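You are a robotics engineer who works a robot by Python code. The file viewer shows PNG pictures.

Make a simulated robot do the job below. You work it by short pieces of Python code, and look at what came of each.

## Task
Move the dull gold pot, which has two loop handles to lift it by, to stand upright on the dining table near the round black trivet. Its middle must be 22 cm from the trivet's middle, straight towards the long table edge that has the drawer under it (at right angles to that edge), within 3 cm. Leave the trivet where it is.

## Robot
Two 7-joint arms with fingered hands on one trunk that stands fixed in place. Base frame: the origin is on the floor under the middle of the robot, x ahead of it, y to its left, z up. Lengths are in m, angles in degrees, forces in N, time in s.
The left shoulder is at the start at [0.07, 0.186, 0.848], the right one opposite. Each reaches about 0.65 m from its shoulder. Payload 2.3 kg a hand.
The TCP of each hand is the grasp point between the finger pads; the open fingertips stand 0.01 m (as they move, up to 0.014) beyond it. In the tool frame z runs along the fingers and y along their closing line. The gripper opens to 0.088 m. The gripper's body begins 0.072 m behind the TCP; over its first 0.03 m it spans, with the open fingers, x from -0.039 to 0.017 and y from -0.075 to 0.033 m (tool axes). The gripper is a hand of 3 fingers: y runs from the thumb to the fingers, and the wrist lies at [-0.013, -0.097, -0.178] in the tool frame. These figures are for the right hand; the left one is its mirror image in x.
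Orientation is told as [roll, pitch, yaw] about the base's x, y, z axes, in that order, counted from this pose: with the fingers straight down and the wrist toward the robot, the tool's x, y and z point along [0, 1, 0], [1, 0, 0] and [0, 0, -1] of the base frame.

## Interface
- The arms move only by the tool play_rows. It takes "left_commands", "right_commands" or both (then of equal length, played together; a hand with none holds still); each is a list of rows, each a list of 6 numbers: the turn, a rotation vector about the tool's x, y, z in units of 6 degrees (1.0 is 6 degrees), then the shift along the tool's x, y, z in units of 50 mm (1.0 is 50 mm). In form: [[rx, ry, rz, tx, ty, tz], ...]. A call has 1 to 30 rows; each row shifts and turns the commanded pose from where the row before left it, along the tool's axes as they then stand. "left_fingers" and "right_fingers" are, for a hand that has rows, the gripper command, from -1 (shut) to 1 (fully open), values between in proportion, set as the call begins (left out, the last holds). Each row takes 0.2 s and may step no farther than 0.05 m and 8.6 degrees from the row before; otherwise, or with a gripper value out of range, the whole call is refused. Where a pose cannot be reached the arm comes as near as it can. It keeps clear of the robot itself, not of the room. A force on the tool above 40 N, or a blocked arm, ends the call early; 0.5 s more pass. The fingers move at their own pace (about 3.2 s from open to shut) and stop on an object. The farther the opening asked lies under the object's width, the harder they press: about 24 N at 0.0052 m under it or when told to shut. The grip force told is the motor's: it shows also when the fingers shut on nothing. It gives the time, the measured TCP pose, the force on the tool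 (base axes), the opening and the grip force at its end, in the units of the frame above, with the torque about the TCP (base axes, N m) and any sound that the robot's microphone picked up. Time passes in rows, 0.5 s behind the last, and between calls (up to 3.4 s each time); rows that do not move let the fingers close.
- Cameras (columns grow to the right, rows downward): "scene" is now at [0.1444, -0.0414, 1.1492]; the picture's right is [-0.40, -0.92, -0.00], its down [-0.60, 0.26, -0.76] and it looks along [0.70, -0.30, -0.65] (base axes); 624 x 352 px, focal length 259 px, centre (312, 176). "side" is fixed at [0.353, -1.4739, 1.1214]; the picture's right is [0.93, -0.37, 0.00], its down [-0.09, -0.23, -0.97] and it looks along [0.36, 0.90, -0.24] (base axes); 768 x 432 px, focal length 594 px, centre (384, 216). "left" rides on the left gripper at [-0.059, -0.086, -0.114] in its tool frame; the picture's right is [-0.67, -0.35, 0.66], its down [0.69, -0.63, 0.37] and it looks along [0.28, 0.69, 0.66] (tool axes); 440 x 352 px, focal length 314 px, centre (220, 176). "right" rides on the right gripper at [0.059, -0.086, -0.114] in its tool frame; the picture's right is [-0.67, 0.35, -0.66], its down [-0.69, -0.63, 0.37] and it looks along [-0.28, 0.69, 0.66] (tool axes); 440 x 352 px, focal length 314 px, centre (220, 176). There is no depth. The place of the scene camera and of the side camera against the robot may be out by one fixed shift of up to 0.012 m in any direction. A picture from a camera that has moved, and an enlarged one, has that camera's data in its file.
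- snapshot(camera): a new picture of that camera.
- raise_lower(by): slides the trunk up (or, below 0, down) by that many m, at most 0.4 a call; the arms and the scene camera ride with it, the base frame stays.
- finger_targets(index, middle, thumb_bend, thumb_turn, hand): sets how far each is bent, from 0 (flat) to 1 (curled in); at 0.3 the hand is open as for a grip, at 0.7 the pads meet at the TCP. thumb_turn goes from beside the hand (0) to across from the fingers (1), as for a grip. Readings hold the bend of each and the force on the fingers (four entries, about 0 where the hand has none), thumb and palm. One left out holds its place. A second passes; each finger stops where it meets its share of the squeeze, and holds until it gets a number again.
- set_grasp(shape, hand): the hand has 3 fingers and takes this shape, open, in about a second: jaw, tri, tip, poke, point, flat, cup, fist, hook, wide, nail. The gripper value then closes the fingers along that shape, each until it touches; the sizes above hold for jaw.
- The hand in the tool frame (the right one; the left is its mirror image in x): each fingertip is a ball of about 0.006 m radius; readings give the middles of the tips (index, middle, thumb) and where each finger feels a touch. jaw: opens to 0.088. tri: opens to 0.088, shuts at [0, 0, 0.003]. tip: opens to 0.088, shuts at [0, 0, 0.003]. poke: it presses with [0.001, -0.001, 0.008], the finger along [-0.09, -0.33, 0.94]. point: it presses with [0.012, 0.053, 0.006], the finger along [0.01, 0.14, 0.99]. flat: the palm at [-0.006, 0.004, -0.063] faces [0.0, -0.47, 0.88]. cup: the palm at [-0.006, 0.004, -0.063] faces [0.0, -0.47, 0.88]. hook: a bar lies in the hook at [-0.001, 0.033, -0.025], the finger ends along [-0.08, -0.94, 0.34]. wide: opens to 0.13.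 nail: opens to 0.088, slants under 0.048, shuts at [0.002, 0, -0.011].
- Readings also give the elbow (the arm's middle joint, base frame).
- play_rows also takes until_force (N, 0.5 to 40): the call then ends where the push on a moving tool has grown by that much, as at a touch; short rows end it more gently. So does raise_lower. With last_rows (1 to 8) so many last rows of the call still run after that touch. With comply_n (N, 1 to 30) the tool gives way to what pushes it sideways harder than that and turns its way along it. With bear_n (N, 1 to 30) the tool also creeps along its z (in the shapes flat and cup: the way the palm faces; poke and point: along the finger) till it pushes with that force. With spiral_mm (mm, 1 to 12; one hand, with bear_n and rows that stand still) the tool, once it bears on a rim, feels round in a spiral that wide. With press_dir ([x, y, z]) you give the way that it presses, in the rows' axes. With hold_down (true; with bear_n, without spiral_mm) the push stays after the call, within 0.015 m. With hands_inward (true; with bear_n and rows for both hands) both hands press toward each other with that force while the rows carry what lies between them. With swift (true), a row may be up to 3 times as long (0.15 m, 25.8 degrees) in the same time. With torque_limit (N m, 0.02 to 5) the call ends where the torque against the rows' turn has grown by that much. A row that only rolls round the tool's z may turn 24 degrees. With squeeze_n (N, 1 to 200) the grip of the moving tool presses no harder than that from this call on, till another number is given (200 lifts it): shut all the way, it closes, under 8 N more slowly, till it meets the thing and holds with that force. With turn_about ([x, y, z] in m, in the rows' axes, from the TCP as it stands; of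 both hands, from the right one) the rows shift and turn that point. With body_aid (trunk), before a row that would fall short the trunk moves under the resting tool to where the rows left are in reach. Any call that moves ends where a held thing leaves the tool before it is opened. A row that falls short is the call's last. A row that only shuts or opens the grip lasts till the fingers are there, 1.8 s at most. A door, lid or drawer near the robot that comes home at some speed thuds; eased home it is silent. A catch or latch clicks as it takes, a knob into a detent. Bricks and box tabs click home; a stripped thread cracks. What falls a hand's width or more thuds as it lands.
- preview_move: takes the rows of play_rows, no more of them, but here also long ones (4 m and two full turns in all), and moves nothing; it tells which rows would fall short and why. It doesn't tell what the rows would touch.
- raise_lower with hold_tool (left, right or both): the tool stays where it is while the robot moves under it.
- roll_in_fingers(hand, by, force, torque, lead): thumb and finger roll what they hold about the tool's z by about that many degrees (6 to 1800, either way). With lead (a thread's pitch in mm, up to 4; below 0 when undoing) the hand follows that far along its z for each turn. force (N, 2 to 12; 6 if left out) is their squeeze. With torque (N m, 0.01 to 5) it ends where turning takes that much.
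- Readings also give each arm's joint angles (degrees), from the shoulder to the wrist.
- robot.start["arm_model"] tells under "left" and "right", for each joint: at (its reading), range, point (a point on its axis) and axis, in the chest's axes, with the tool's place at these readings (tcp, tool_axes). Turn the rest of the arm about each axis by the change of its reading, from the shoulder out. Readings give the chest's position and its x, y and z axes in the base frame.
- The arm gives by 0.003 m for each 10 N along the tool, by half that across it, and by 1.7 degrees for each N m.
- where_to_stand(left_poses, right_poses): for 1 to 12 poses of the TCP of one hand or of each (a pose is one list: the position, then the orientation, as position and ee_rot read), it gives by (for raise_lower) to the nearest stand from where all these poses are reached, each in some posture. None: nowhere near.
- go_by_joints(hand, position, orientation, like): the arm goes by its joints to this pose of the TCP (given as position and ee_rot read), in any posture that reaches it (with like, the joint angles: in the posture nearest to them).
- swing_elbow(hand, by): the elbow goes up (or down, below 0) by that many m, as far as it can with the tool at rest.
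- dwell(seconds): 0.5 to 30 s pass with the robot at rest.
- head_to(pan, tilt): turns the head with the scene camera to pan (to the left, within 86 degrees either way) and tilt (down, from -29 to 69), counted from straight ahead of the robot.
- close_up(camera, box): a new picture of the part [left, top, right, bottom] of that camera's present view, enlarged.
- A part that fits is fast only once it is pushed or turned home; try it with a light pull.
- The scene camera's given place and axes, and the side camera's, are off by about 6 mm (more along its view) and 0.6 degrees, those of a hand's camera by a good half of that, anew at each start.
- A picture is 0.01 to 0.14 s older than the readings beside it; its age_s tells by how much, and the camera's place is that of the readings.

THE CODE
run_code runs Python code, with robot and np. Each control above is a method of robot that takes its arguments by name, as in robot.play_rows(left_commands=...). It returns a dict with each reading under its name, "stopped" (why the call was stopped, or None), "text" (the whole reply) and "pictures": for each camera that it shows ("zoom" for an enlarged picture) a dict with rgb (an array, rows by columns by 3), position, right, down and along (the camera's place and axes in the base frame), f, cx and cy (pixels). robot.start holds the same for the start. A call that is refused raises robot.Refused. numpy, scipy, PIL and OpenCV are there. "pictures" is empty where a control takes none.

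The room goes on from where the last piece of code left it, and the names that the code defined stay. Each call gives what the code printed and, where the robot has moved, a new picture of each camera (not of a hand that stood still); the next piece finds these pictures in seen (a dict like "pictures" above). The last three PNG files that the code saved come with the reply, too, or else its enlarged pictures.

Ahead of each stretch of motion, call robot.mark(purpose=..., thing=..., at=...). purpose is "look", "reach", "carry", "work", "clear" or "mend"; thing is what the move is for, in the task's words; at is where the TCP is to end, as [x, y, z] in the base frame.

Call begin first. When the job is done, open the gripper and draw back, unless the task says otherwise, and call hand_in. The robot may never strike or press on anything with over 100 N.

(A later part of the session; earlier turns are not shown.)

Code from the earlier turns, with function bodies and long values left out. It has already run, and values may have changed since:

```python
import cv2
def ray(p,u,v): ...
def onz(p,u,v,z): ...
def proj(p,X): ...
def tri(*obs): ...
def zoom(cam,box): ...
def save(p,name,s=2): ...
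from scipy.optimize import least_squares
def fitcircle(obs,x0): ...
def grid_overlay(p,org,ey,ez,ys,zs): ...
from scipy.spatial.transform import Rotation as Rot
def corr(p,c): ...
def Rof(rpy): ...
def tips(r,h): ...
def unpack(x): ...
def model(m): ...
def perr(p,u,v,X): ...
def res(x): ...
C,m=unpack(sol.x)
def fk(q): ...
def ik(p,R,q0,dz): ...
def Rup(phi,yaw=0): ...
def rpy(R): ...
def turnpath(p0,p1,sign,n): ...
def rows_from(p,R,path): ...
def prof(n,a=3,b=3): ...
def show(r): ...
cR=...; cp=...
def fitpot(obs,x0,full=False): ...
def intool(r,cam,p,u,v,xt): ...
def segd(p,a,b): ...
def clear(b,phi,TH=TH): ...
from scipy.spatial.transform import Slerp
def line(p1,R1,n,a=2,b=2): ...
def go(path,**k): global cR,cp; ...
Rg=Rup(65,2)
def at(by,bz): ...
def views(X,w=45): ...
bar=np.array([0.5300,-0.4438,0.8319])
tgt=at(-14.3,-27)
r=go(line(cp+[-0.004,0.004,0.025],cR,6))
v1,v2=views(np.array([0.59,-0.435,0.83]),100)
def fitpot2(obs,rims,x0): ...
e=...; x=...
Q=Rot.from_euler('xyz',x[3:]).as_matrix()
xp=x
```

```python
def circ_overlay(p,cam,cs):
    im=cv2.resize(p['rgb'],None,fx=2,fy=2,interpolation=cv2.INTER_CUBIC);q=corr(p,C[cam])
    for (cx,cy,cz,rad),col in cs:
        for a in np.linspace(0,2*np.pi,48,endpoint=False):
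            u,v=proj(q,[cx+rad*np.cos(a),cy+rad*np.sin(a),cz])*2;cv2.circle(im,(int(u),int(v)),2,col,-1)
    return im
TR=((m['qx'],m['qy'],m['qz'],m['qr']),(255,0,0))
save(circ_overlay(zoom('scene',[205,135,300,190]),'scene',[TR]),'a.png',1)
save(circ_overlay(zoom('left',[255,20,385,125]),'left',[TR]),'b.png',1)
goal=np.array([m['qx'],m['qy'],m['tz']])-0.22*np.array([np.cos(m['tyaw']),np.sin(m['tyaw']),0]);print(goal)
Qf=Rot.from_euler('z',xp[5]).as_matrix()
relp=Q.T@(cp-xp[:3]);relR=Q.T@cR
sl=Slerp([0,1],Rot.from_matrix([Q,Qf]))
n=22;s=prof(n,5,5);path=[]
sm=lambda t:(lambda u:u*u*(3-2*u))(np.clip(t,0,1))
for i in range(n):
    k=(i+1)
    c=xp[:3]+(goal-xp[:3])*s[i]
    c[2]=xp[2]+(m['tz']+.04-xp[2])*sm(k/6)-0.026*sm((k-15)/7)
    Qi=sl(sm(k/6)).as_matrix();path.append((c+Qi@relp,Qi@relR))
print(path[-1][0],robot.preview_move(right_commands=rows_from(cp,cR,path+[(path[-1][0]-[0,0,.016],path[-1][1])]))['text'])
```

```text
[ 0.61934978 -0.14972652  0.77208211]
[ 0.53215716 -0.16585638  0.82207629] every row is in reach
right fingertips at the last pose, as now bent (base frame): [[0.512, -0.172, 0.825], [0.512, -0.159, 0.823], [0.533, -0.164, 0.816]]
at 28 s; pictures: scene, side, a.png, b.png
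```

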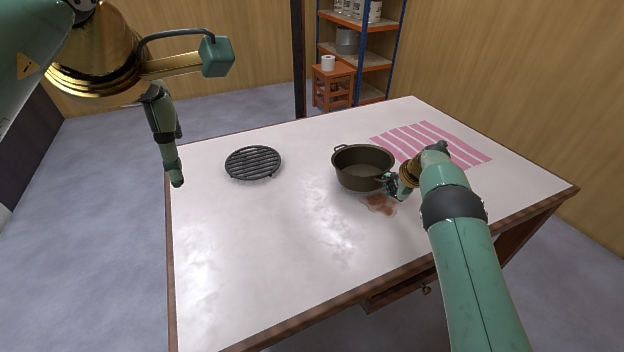

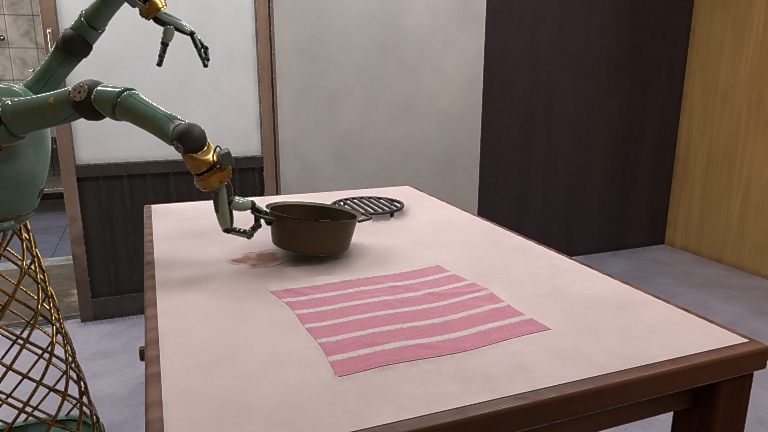

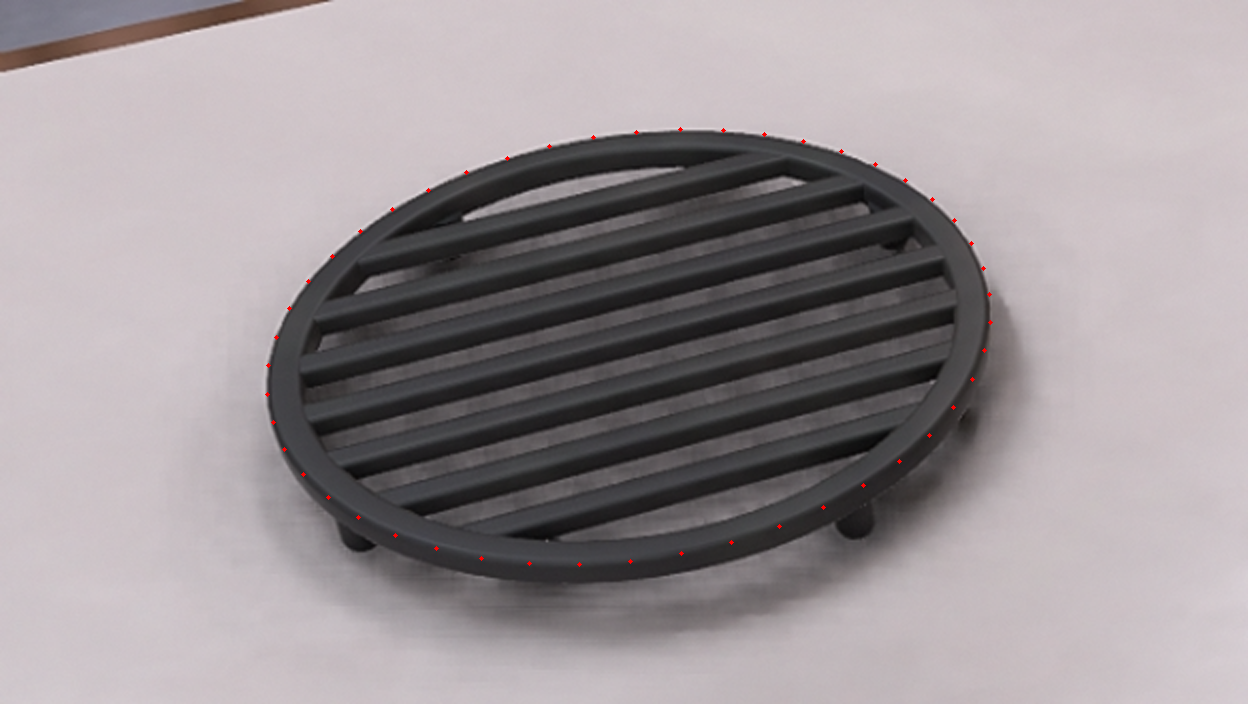

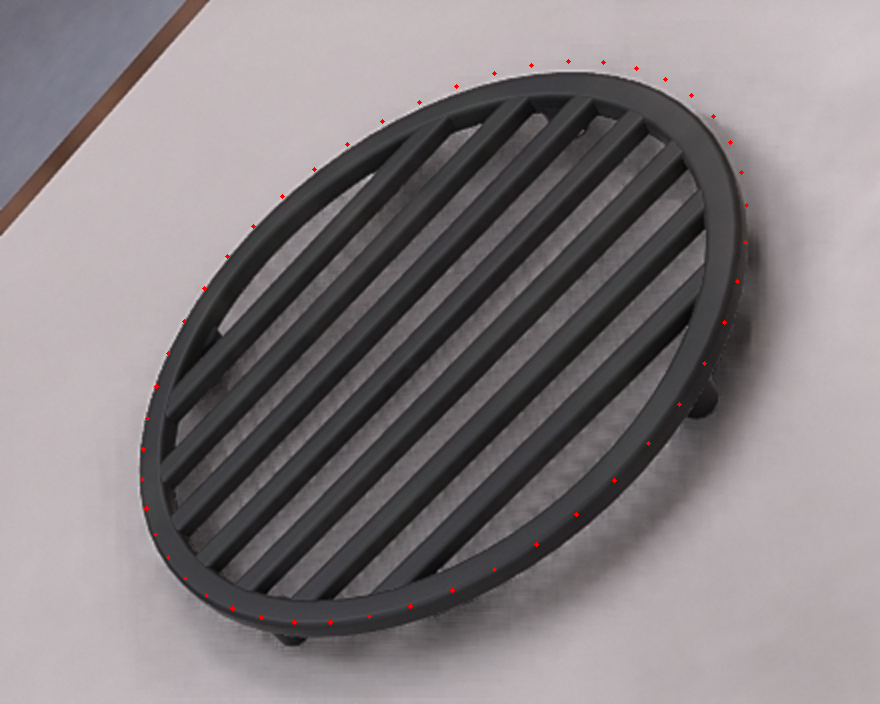

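```python
robot.mark(purpose='carry',thing='dull gold pot',at=[float(v) for v in goal+Qf@relp])
r=go(path);r11=r
v1,v2=views(np.array([0.61,-0.15,0.83]),85)
```

```text
stopped None t 32.9
   right_position [0.53, -0.1664, 0.8237]
   right_ee_rot [-1.3, 72.4, -178.9]
   right_ft_force [0.7, -0.1, -2.1]
   right_torque [-0.06, 0.13, 0.03]
   right_width 0.0097
   right_grip_force 11.0
   right_shape fingers
   right_bend [0.86, 0.85, 0.63, 1.0]
   right_finger forces [12.8, 0.0, 0.0, 0.0, 8.8, 0.0]
   right_fingertips [[0.0036, -0.013, -0.0247], [-0.0083, -0.0118, -0.0235], [-0.0031, -0.009, -0.0009]]
   right_touch [[0.0016, -0.0165, -0.0252], None, [-0.0068, -0.0092, 0.0063]]
   right_joint angles [131.6, 7.6, 13.5, 100.8, -109.5, -13.4, -77.8]
   right_elbow [0.2539, -0.2109, 1.1319]
   chest position [0.0056, -0.0009, 0.9973]
at 33 s; pictures: scene, right, side, a.png, b.png
```

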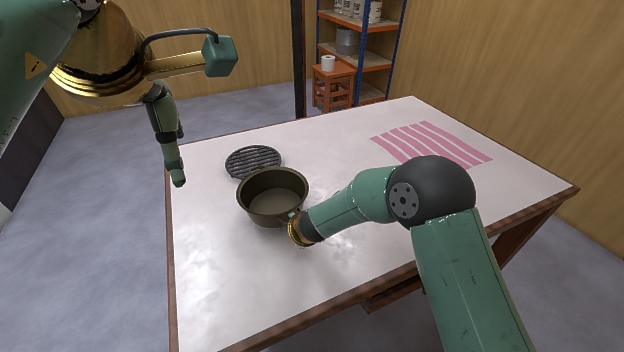

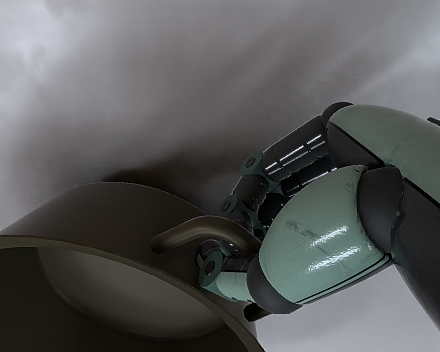

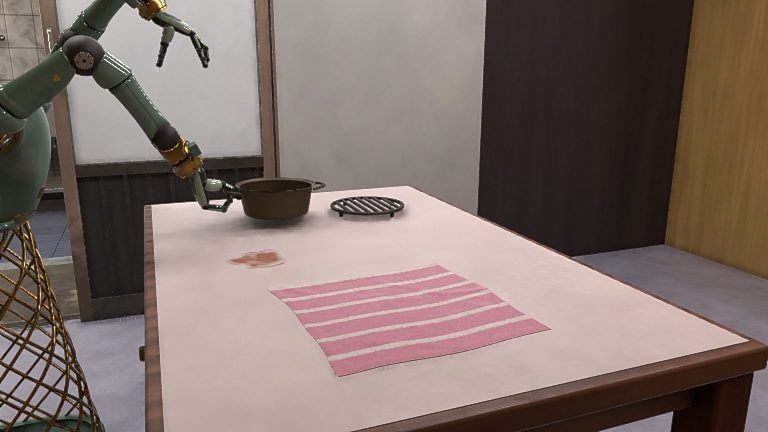

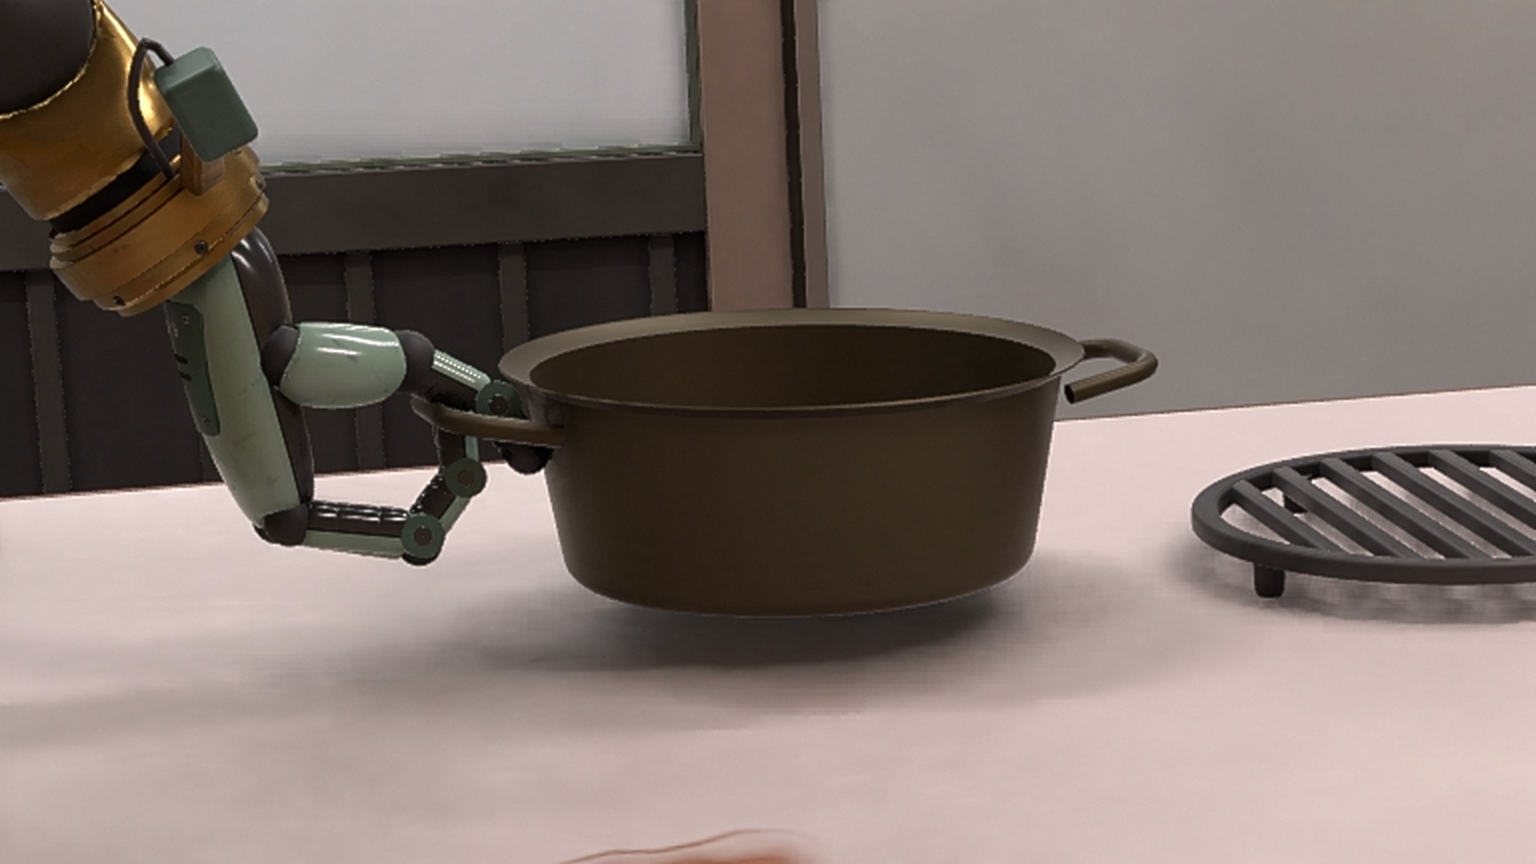

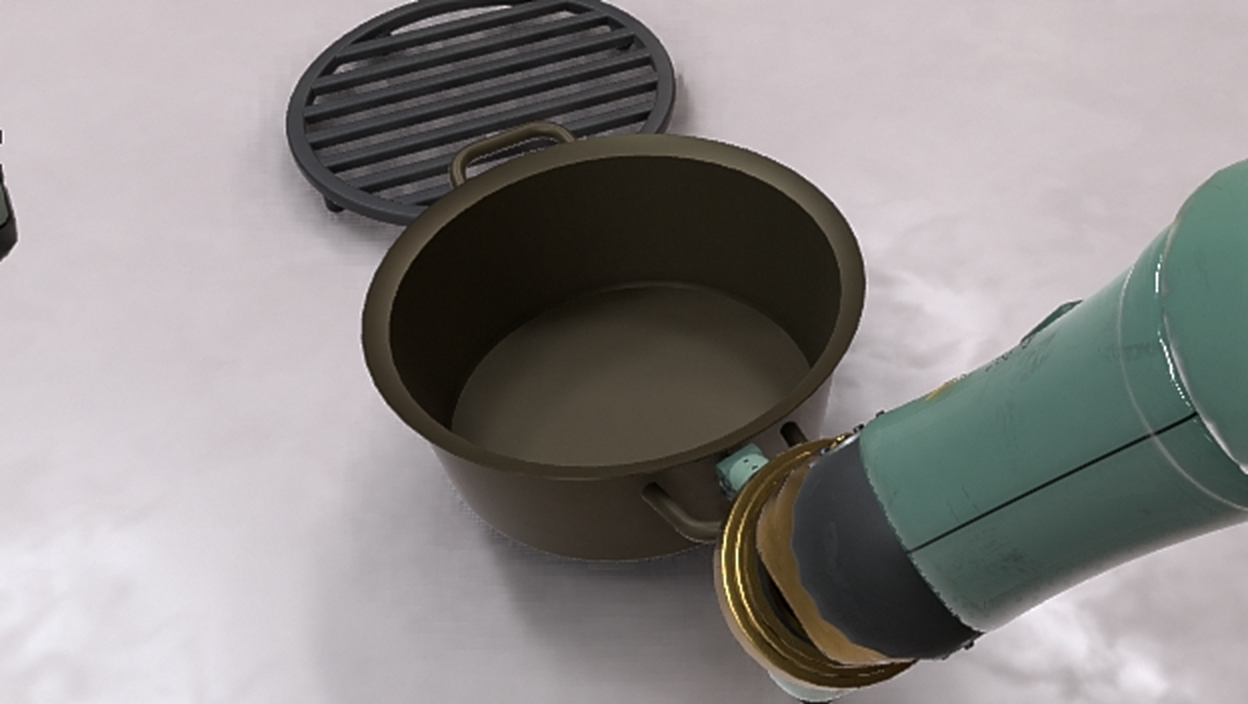

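```python
x,e=fitpot2([('side',v1,563,437,'nrr'),('side',v1,1070,393,'frr'),('side',v1,1148,364,'fcr'),('side',v1,1110,347,'fcl'),('scene',v2,650,490,'nrl'),('scene',v2,788,429,'nrr'),('scene',v2,462,158,'fcl'),('scene',v2,548,128,'fcr')],
 [('side',v1,[(498,366),(560,332),(680,314),(800,307),(930,312),(1040,327),(1084,352),(1020,385),(900,402),(750,409),(620,402),(530,387)]),('scene',v2,[(362,330),(400,237),(500,165),(650,133),(780,165),(865,285),(820,388),(700,458),(570,478),(440,447),(380,388)])],[.619,-.15,.786,0,.01,.1])
Q=Rot.from_euler('xyz',x[3:]).as_matrix();print(x[:3],np.degrees(x[3:]),e);print('tilt',np.degrees(np.arccos(Q[2,2])),'lowest',x[2]-0.069*np.sqrt(1-Q[2,2]**2)-m['tz'], goal-x[:3])
xp=x
```

```text
[ 0.61698179 -0.15191492  0.78668899] [-0.64489232  0.99598961  6.4562381 ] [-0.3 -0.5 -0.7  0.6  1.3  0.3 -0.3 -0.1  0.1  0.2  0.4 -0.  -0.2 -0.5
 -0.4 -0.5  0.   0.2  0.1  0.3  0.1  0.2  0.1  0.3  0.4  0.   0.1  0.3
  0.2  0.3  0.1  0.4  1.   0.7  0.4  0.5  0.4  0.1  0.9]
tilt 1.1865241294083964 lowest 0.013178079361463091 [ 0.00236799  0.0021884  -0.01460688]
at 33 s; pictures: none, as the robot has not moved
```

```python
Qf=Rot.from_euler('z',xp[5]).as_matrix()
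relp=Q.T@(cp-xp[:3]);relR=Q.T@cR
tgt=goal+[-0.004,0,-0.001]+Qf@relp
robot.mark(purpose='carry',thing='dull gold pot',at=[float(v) for v in tgt])
r=go(line(tgt,Qf@relR,5,1,3));r12=r
v1,v2=views(np.array([0.56,-0.16,0.82]),60)
```

```text
stopped None t 34.1
   right_position [0.527, -0.1648, 0.8056]
   right_ee_rot [-3.6, 73.4, 178.5]
   right_ft_force [0.4, 0.6, 0.9]
   right_torque [0.0, 0.12, 0.0]
   right_width 0.0101
   right_grip_force 10.2
   right_shape fingers
   right_bend [0.86, 0.85, 0.56, 1.0]
   right_finger forces [11.8, 0.1, 0.1, 0.1, 8.4, 0.0]
   right_fingertips [[0.0036, -0.013, -0.0247], [-0.0083, -0.0118, -0.0235], [-0.0028, -0.0106, -0.0011]]
   right_touch [[0.0015, -0.016, -0.0256], None, [-0.0075, -0.0091, 0.0072]]
   right_joint angles [126.6, 13.1, 19.4, 101.5, -121.6, -20.6, -70.7]
   right_elbow [0.2617, -0.2312, 1.1134]
   chest position [0.0048, -0.0021, 0.9969]
at 34 s; pictures: scene, right, side, a.png, b.png
```

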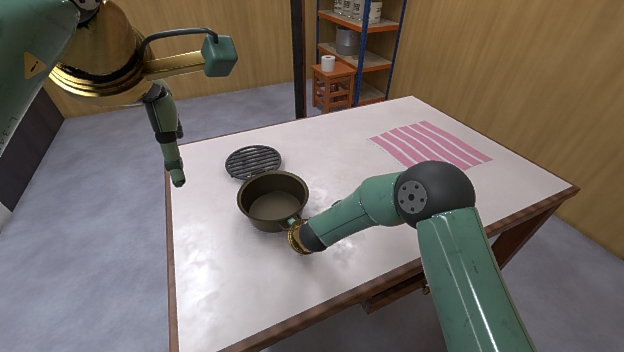

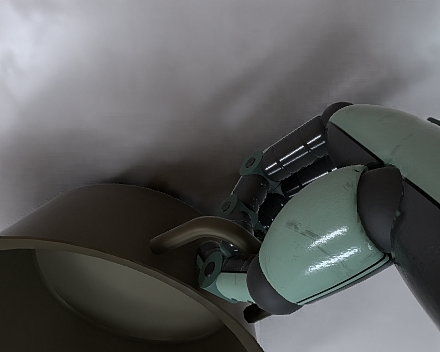

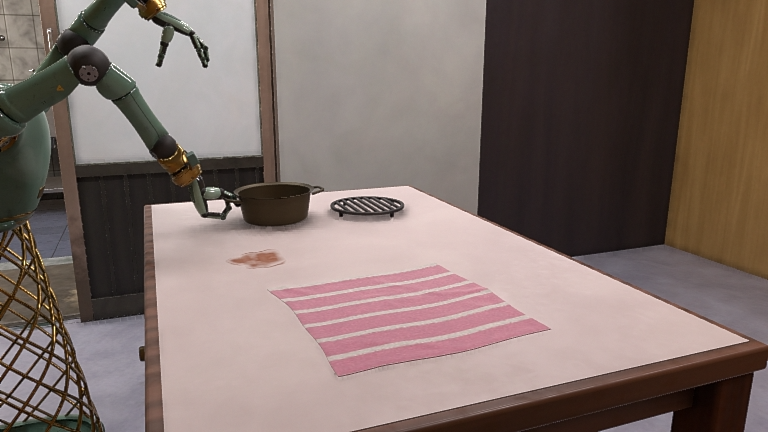

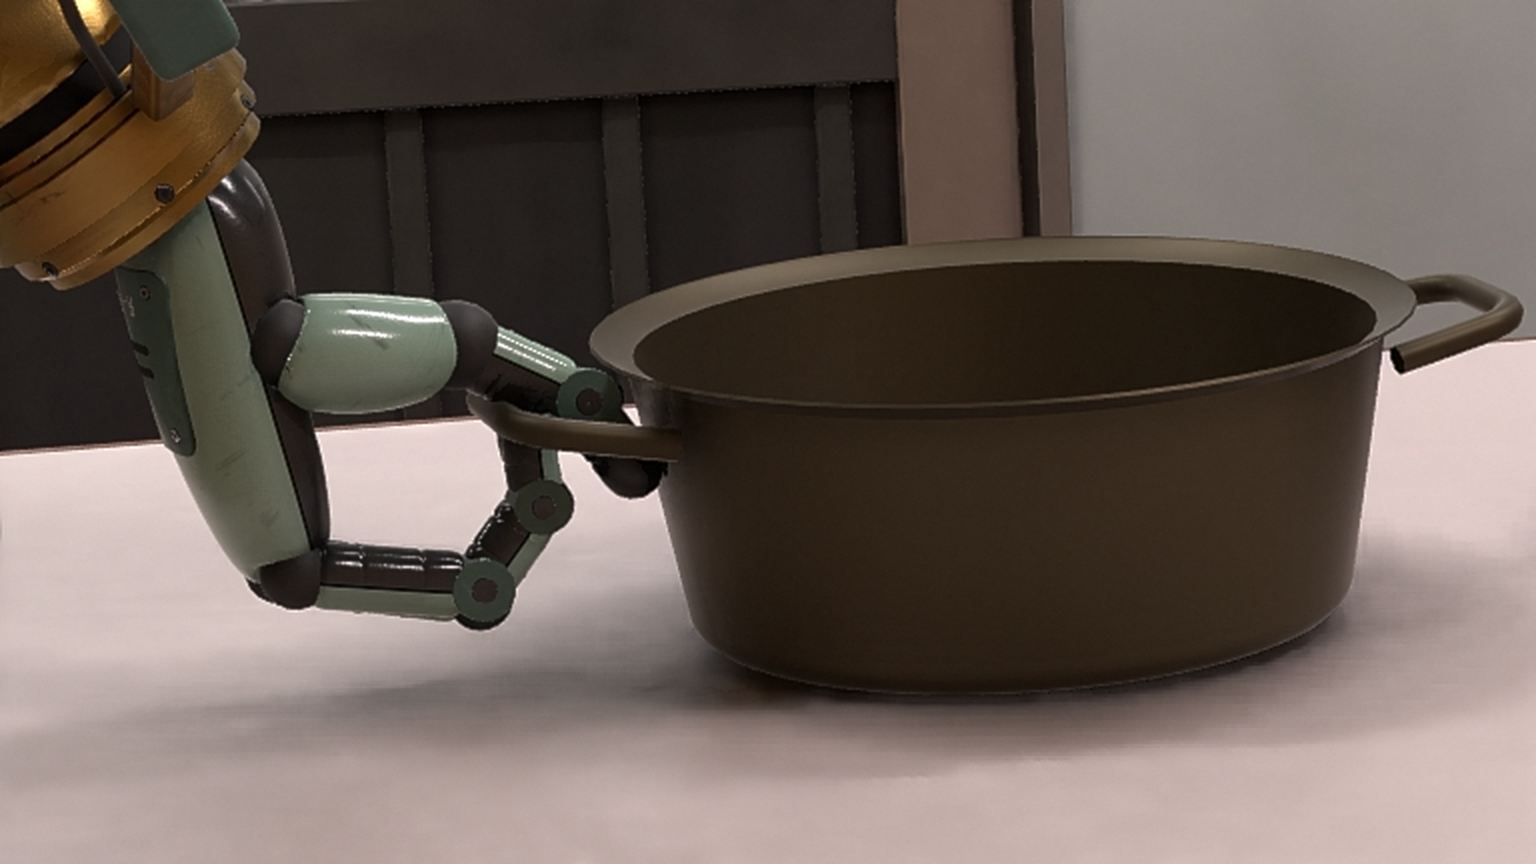

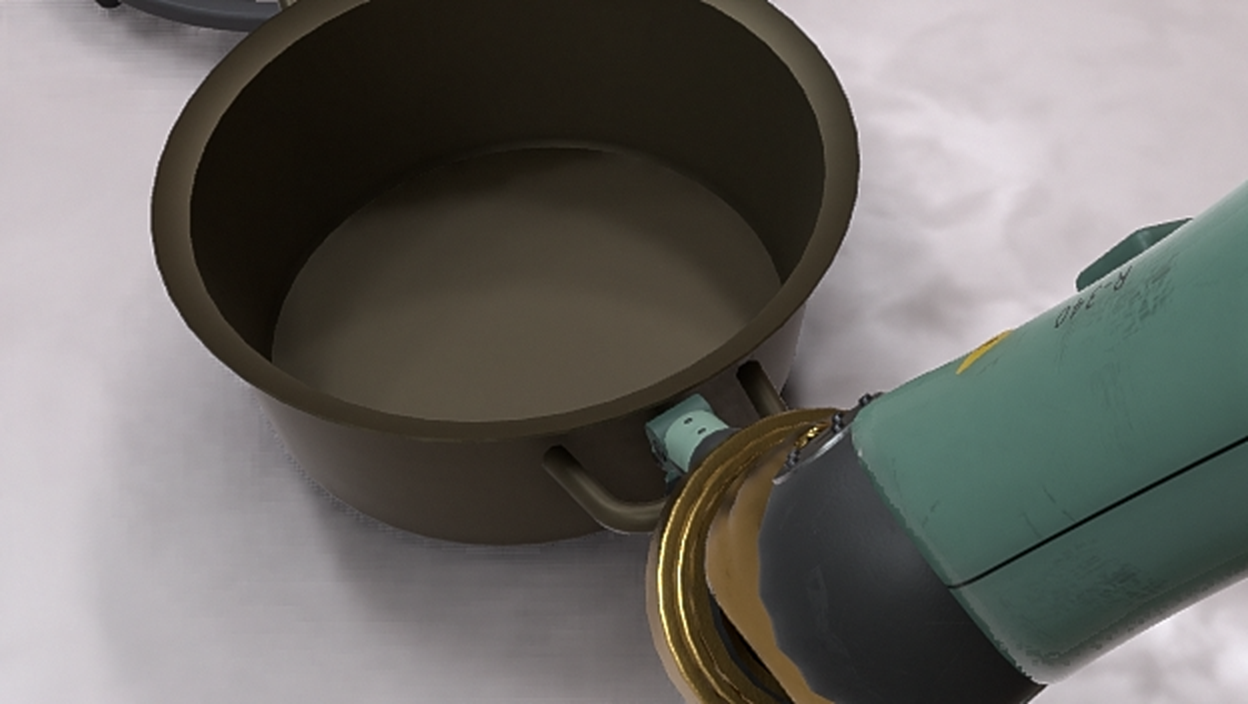

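```python
robot.mark(purpose='clear',thing='dull gold pot',at=[0.41,-0.19,0.88])
r=robot.finger_targets(index=0.69,middle=0.69,thumb_bend=0.57,hand='right');show(r);r13=r
v1,v2=views(np.array([0.57,-0.16,0.82]),62)
```

```text
stopped None t 36.1
   right_position [0.5286, -0.1647, 0.8043]
   right_ee_rot [-3.6, 73.5, 178.4]
   right_ft_force [0.3, -0.1, 0.5]
   right_mean force [0.25, 0.19, 0.5]
   right_torque [-0.05, 0.0, 0.0]
   right_width 0.0174
   right_grip_force 0.4
   right_shape fingers
   right_bend [0.72, 0.7, 0.6, 1.0]
   right_finger forces [0.1, 0.0, 0.0, 0.0, 1.3, 0.0]
   right_fingertips [[0.0039, 0.0022, -0.0003], [-0.0093, 0.0067, 0.003], [-0.0165, -0.0219, -0.0015]]
   right_touch [None, None, [-0.012, -0.0251, -0.0229]]
   right_joint angles [126.1, 13.6, 19.4, 101.3, -122.3, -20.7, -70.6]
   right_elbow [0.2649, -0.2294, 1.1118]
   chest position [0.0048, -0.0018, 0.9969]
at 36 s; pictures: scene, right, side, a.png, b.png
```

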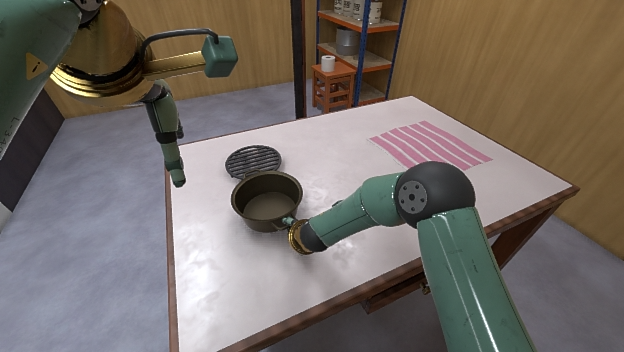

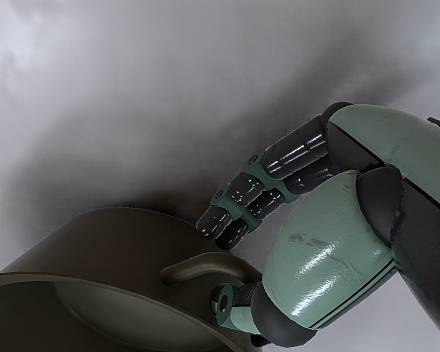

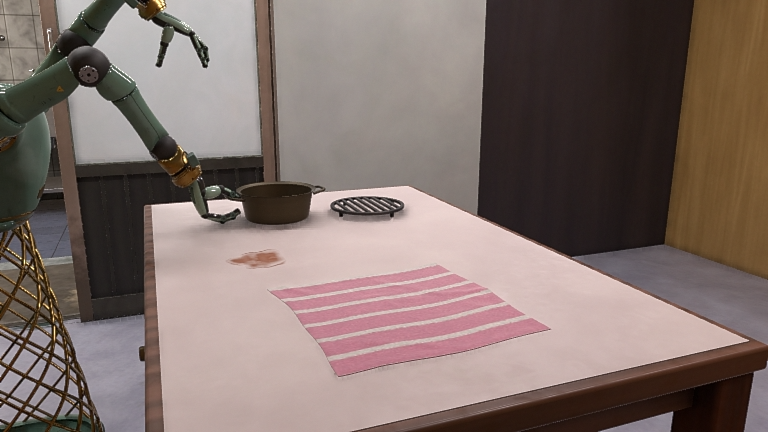

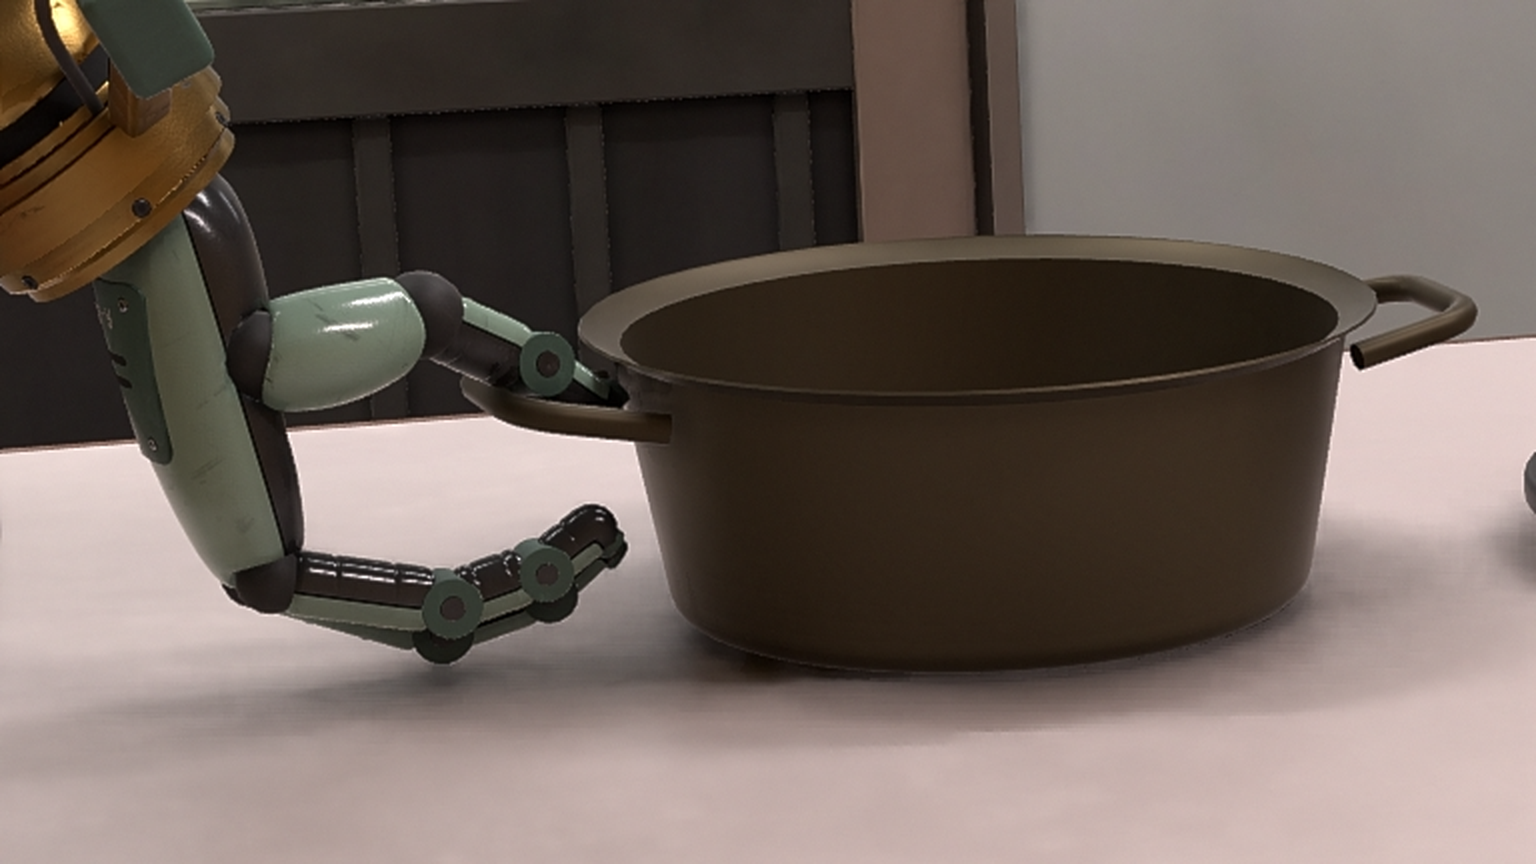

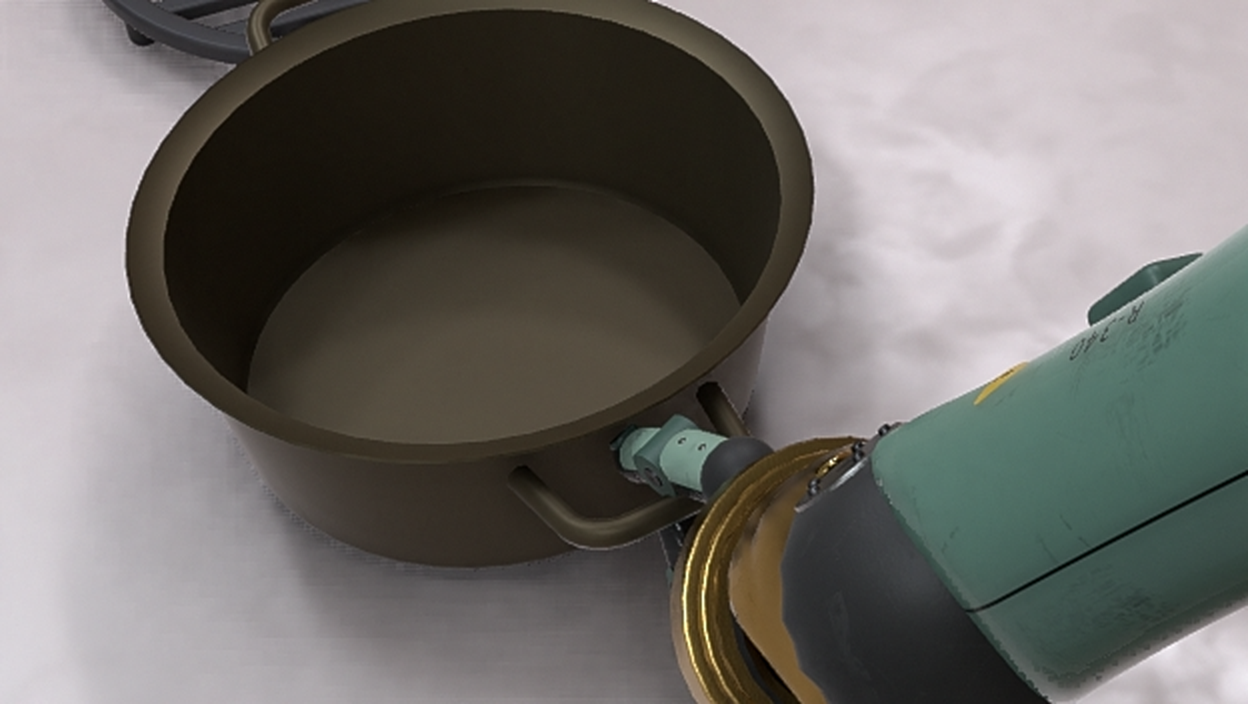

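```python
x,e=fitpot2([('side',v1,671,429,'nrr'),('side',v1,1357,357,'frr'),('side',v1,1465,313,'fcr'),('side',v1,1410,287,'fcl'),('side',v1,473,388,'ncl'),('scene',v2,518,477,'nrl'),('scene',v2,706,391,'nrr'),('scene',v2,590,536,'ncl')],
 [('side',v1,[(578,327),(650,277),(800,247),(1000,235),(1200,243),(1320,268),(1378,303),(1300,352),(1150,380),(950,393),(780,389),(650,369)]),('scene',v2,[(125,256),(160,145),(250,57),(760,68),(814,188),(770,308),(650,405),(430,463),(260,432),(160,350)])],[.619,-.14,.772,0,.01,.1])
Q=Rot.from_euler('xyz',x[3:]).as_matrix();print(x[:3],np.degrees(x[3:]),e);print('tilt',np.degrees(np.arccos(Q[2,2])), goal-x[:3])
xp=x;bar=x[:3]+Q@[-.1147,0,.0598];Rn=Rof(r13['right_ee_rot']);pn=np.array(r13['right_position'])
bt=Rn.T@(bar-pn);print(bar,bt,cp,pn)
for n,u,v,xt in [('tMCP',422,315,-.003),('tIP',546,364,-.004),('iPIP',453,608,.015),('iTip',592,531,.004),('mPIP',443,634,-.005)]:
    print(n,(intool(r13,'side',v1,u/2,v/2,xt)*1000).round(1))
T2=dict(MCP=(-35,-43),IP=(-32,-17),tip=(-21.9,-1.5),nail=(-24,6.5),mPIP=(32,-25.4),f=(2.2,-.3))
for z in (-28,-24,-20,-16,-12,-8,-4,0,4,8,14):
    y=max(np.arange(-24,-4,.5),key=lambda y:min(clear(np.array([y,z]),73.5,T2)[0]-[2,1,0,0]));print(y,z,clear(np.array([y,z]),73.5,T2))
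```

```text
[ 0.62242775 -0.13535078  0.77195432] [0.08060678 0.0246087  6.81347776] [-0.4 -0.  -0.1  0.3  1.4  0.2  0.3 -0.1 -0.3 -2.3 -0.7 -0.  -0.2  0.4
  2.2  0.8  0.3  0.7  0.7  0.2  0.1  1.   0.   0.1  0.1  0.2  0.   0.1
  0.3  0.4  0.2  0.3  0.2  0.3  0.7  0.2  0.3  1.1]
tilt 0.0842795433316438 [-0.00307797 -0.01437574  0.00012779]
[ 0.5085733  -0.14903899  0.83180352] [-0.01678798 -0.02056105 -0.02642322] [ 0.52996968 -0.16411442  0.80492099] [ 0.5286 -0.1647  0.8043]
tMCP [ -3.  -37.9 -46.1]
tIP [ -4.  -32.5 -17.5]
iPIP [ 15.   20.8 -28.5]
iTip [ 4.   0.6 -0.9]
mPIP [ -5.   31.3 -25.1]
-20.5 -28 (array([ 2.2, 26.3,  0.2,  2.4]), array([25.8, -6.2]))
-18.0 -24 (array([ 4.2, 21.6,  2.2,  6. ]), array([22.7, -2.7]))
-16.5 -20 (array([ 4.6, 17.7,  2.4,  8.5]), array([19.3, -0.1]))
-14.0 -16 (array([ 4.5, 13.1,  2.5, 12.1]), array([16.1,  3.5]))
-6.0 -12 (array([ 9.1,  4.8,  3.8, 20.9]), array([14.6, 12.3]))
-8.5 -8 (array([ 4.9,  3.7,  7.2, 19.6]), array([10., 11.]))
-9.0 -4 (array([ 3.1,  2.3, 11.2, 20.3]), array([ 6.1, 11.7]))
-9.0 0 (array([ 3. ,  1.7, 15.2, 21.4]), array([ 2.2, 12.8]))
-9.5 4 (array([ 3.6,  3. , 19.2, 22.1]), array([-1.8, 13.5]))
-9.5 8 (array([ 5.6,  4.8, 23.2, 23.2]), array([-5.6, 14.6]))
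-9.5 14 (array([ 9.8,  9. , 29.2, 24.9]), array([-11.3,  16.3]))
at 36 s; pictures: none, as the robot has not moved
```

```python
path=[(cp-cR@np.array([0,y/1000-bt[1],z/1000-bt[2]]),cR) for y,z in [(-18,-24),(-16,-20.5),(-13.5,-16),(-11,-12),(-9.7,-7),(-9.2,-1),(-9.3,8),(-9.5,20),(-9,36)]]
end=np.array([0.425,-0.19,0.875])
pv=robot.preview_move(right_commands=rows_from(cp,cR,path+[(end,cR)]));print(pv['text'])
if 'every row is in reach' in pv['text']:
    robot.mark(purpose='clear',thing='dull gold pot',at=[float(v) for v in end])
    r=go(path)
    if not r['stopped'] and max(r['right_finger forces'])<0.4:
        print('free')
v1,v2=views(np.array([0.57,-0.16,0.82]),80)
```

```text
every row is in reach
right fingertips at the last pose, as now bent (base frame): [[0.423, -0.195, 0.872], [0.424, -0.182, 0.867], [0.427, -0.174, 0.896]]
stopped None t 38.9
   right_position [0.4717, -0.1673, 0.8337]
   right_ee_rot [-3.7, 73.5, 178.4]
   right_ft_force [1.0, 0.0, 0.0]
   right_torque [0.01, -0.03, 0.01]
   right_width 0.0207
   right_grip_force 0.1
   right_shape fingers
   right_bend [0.7, 0.7, 0.57, 1.0]
   right_finger forces [0.0, 0.1, 0.0, 0.1, 0.0, 0.0]
   right_fingertips [[0.0048, 0.0075, 0.0034], [-0.0093, 0.0067, 0.003], [-0.0162, -0.0207, -0.0027]]
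   right_joint angles [137.7, 20.3, 21.4, 121.4, -128.4, -29.7, -64.3]
   right_elbow [0.2319, -0.2591, 1.1467]
   chest position [0.0047, -0.0023, 0.9968]
free
at 39 s; pictures: scene, right, side, a.png, b.png
```

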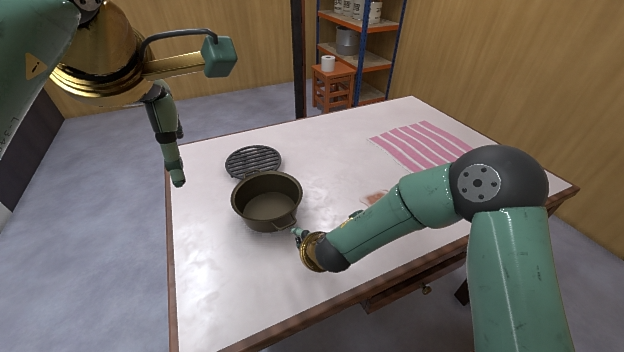

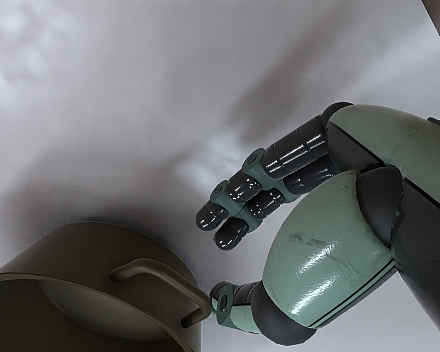

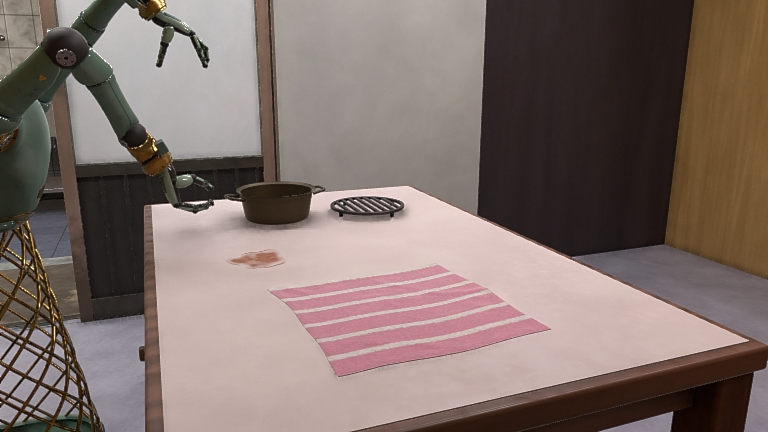

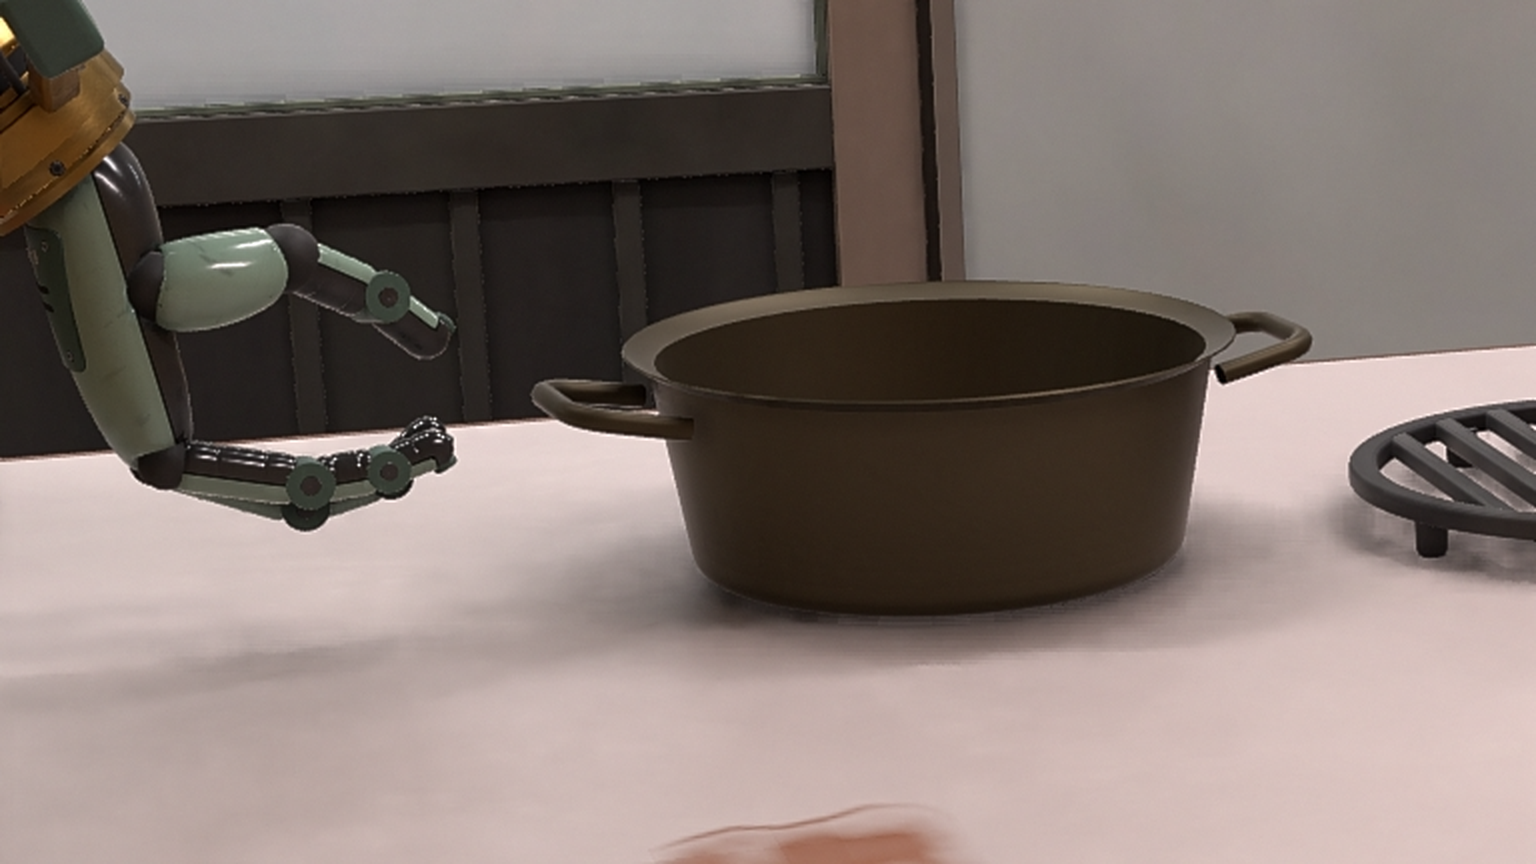

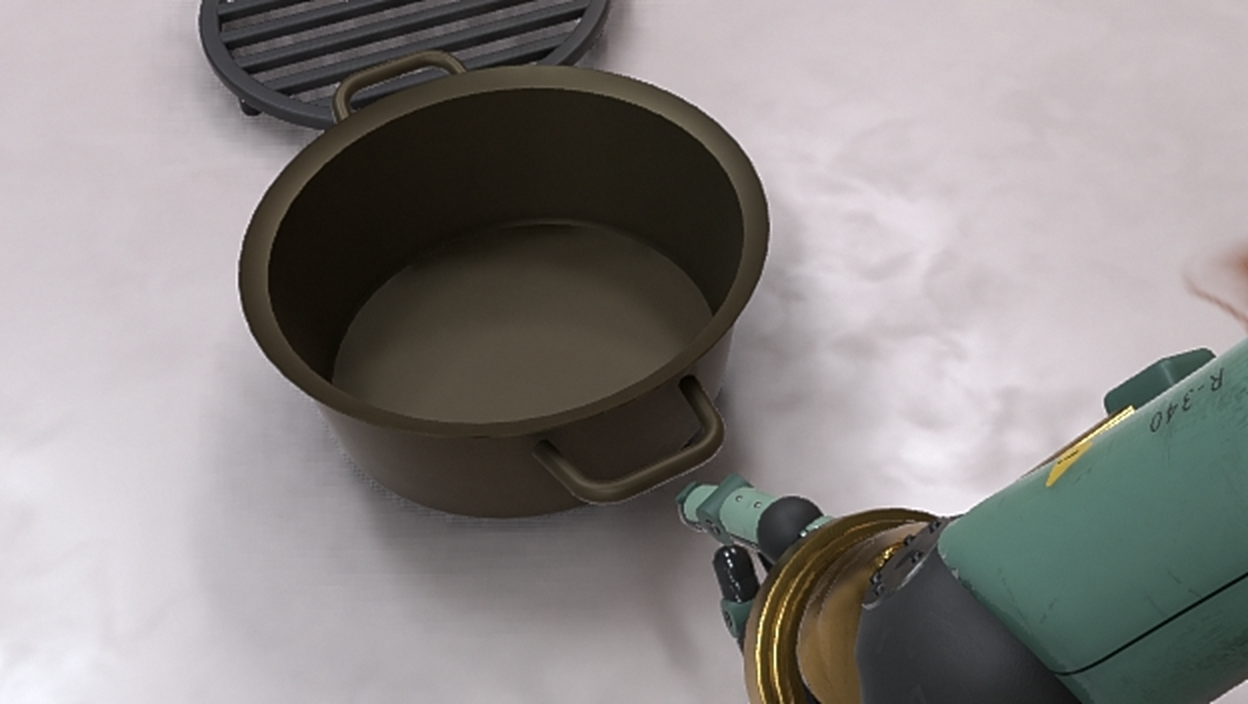

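```python
end=np.array([0.425,-0.26,0.92])
path=line(end,cR,11,1,3)
pv=robot.preview_move(right_commands=rows_from(cp,cR,path));print(pv['text'])
if 'every row is in reach' in pv['text']:
    robot.mark(purpose='clear',thing='dull gold pot',at=[float(v) for v in end])
    r=go(path,right_fingers=1)
f1=zoom('scene',[205,138,335,240]);f2=zoom('side',[215,160,415,245]);f3=zoom('left',[250,20,440,200])
POT=((xp[0],xp[1],m['rz'],m['rr']),(0,255,0))
save(circ_overlay(f1,'scene',[TR,POT]),'a.png',1);save(circ_overlay(f2,'side',[TR,POT]),'b.png',1);save(circ_overlay(f3,'left',[TR,POT]),'c.png',1)
print('offset from trivet',xp[:2]-[m['qx'],m['qy']])
```

```text
every row is in reach
right fingertips at the last pose, as now bent (base frame): [[0.424, -0.265, 0.912], [0.424, -0.251, 0.912], [0.427, -0.245, 0.94]]
stopped None t 41.7
   right_position [0.4236, -0.2611, 0.9194]
   right_ee_rot [-4.0, 73.6, 178.2]
   right_ft_force [0.2, -0.3, 0.0]
   right_torque [-0.02, -0.01, 0.0]
   right_width 0.0821
   right_grip_force 0.0
   right_shape jaw
   right_bend [0.31, 0.3, 0.34, 0.97]
   right_finger forces [0.0, 0.0, 0.1, 0.1, 0.0, 0.0]
   right_fingertips [[0.0048, 0.0478, 0.003], [-0.009, 0.0498, 0.0036], [-0.0005, -0.0494, 0.0009]]
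   right_joint angles [170.4, 8.7, -15.4, 130.2, -116.5, 8.1, -81.2]
   right_elbow [0.1299, -0.2247, 1.2153]
   chest position [0.004, -0.0015, 0.9974]
offset from trivet [-0.21692185  0.0146546 ]
at 42 s; pictures: scene, right, side, a.png, b.png, c.png
```

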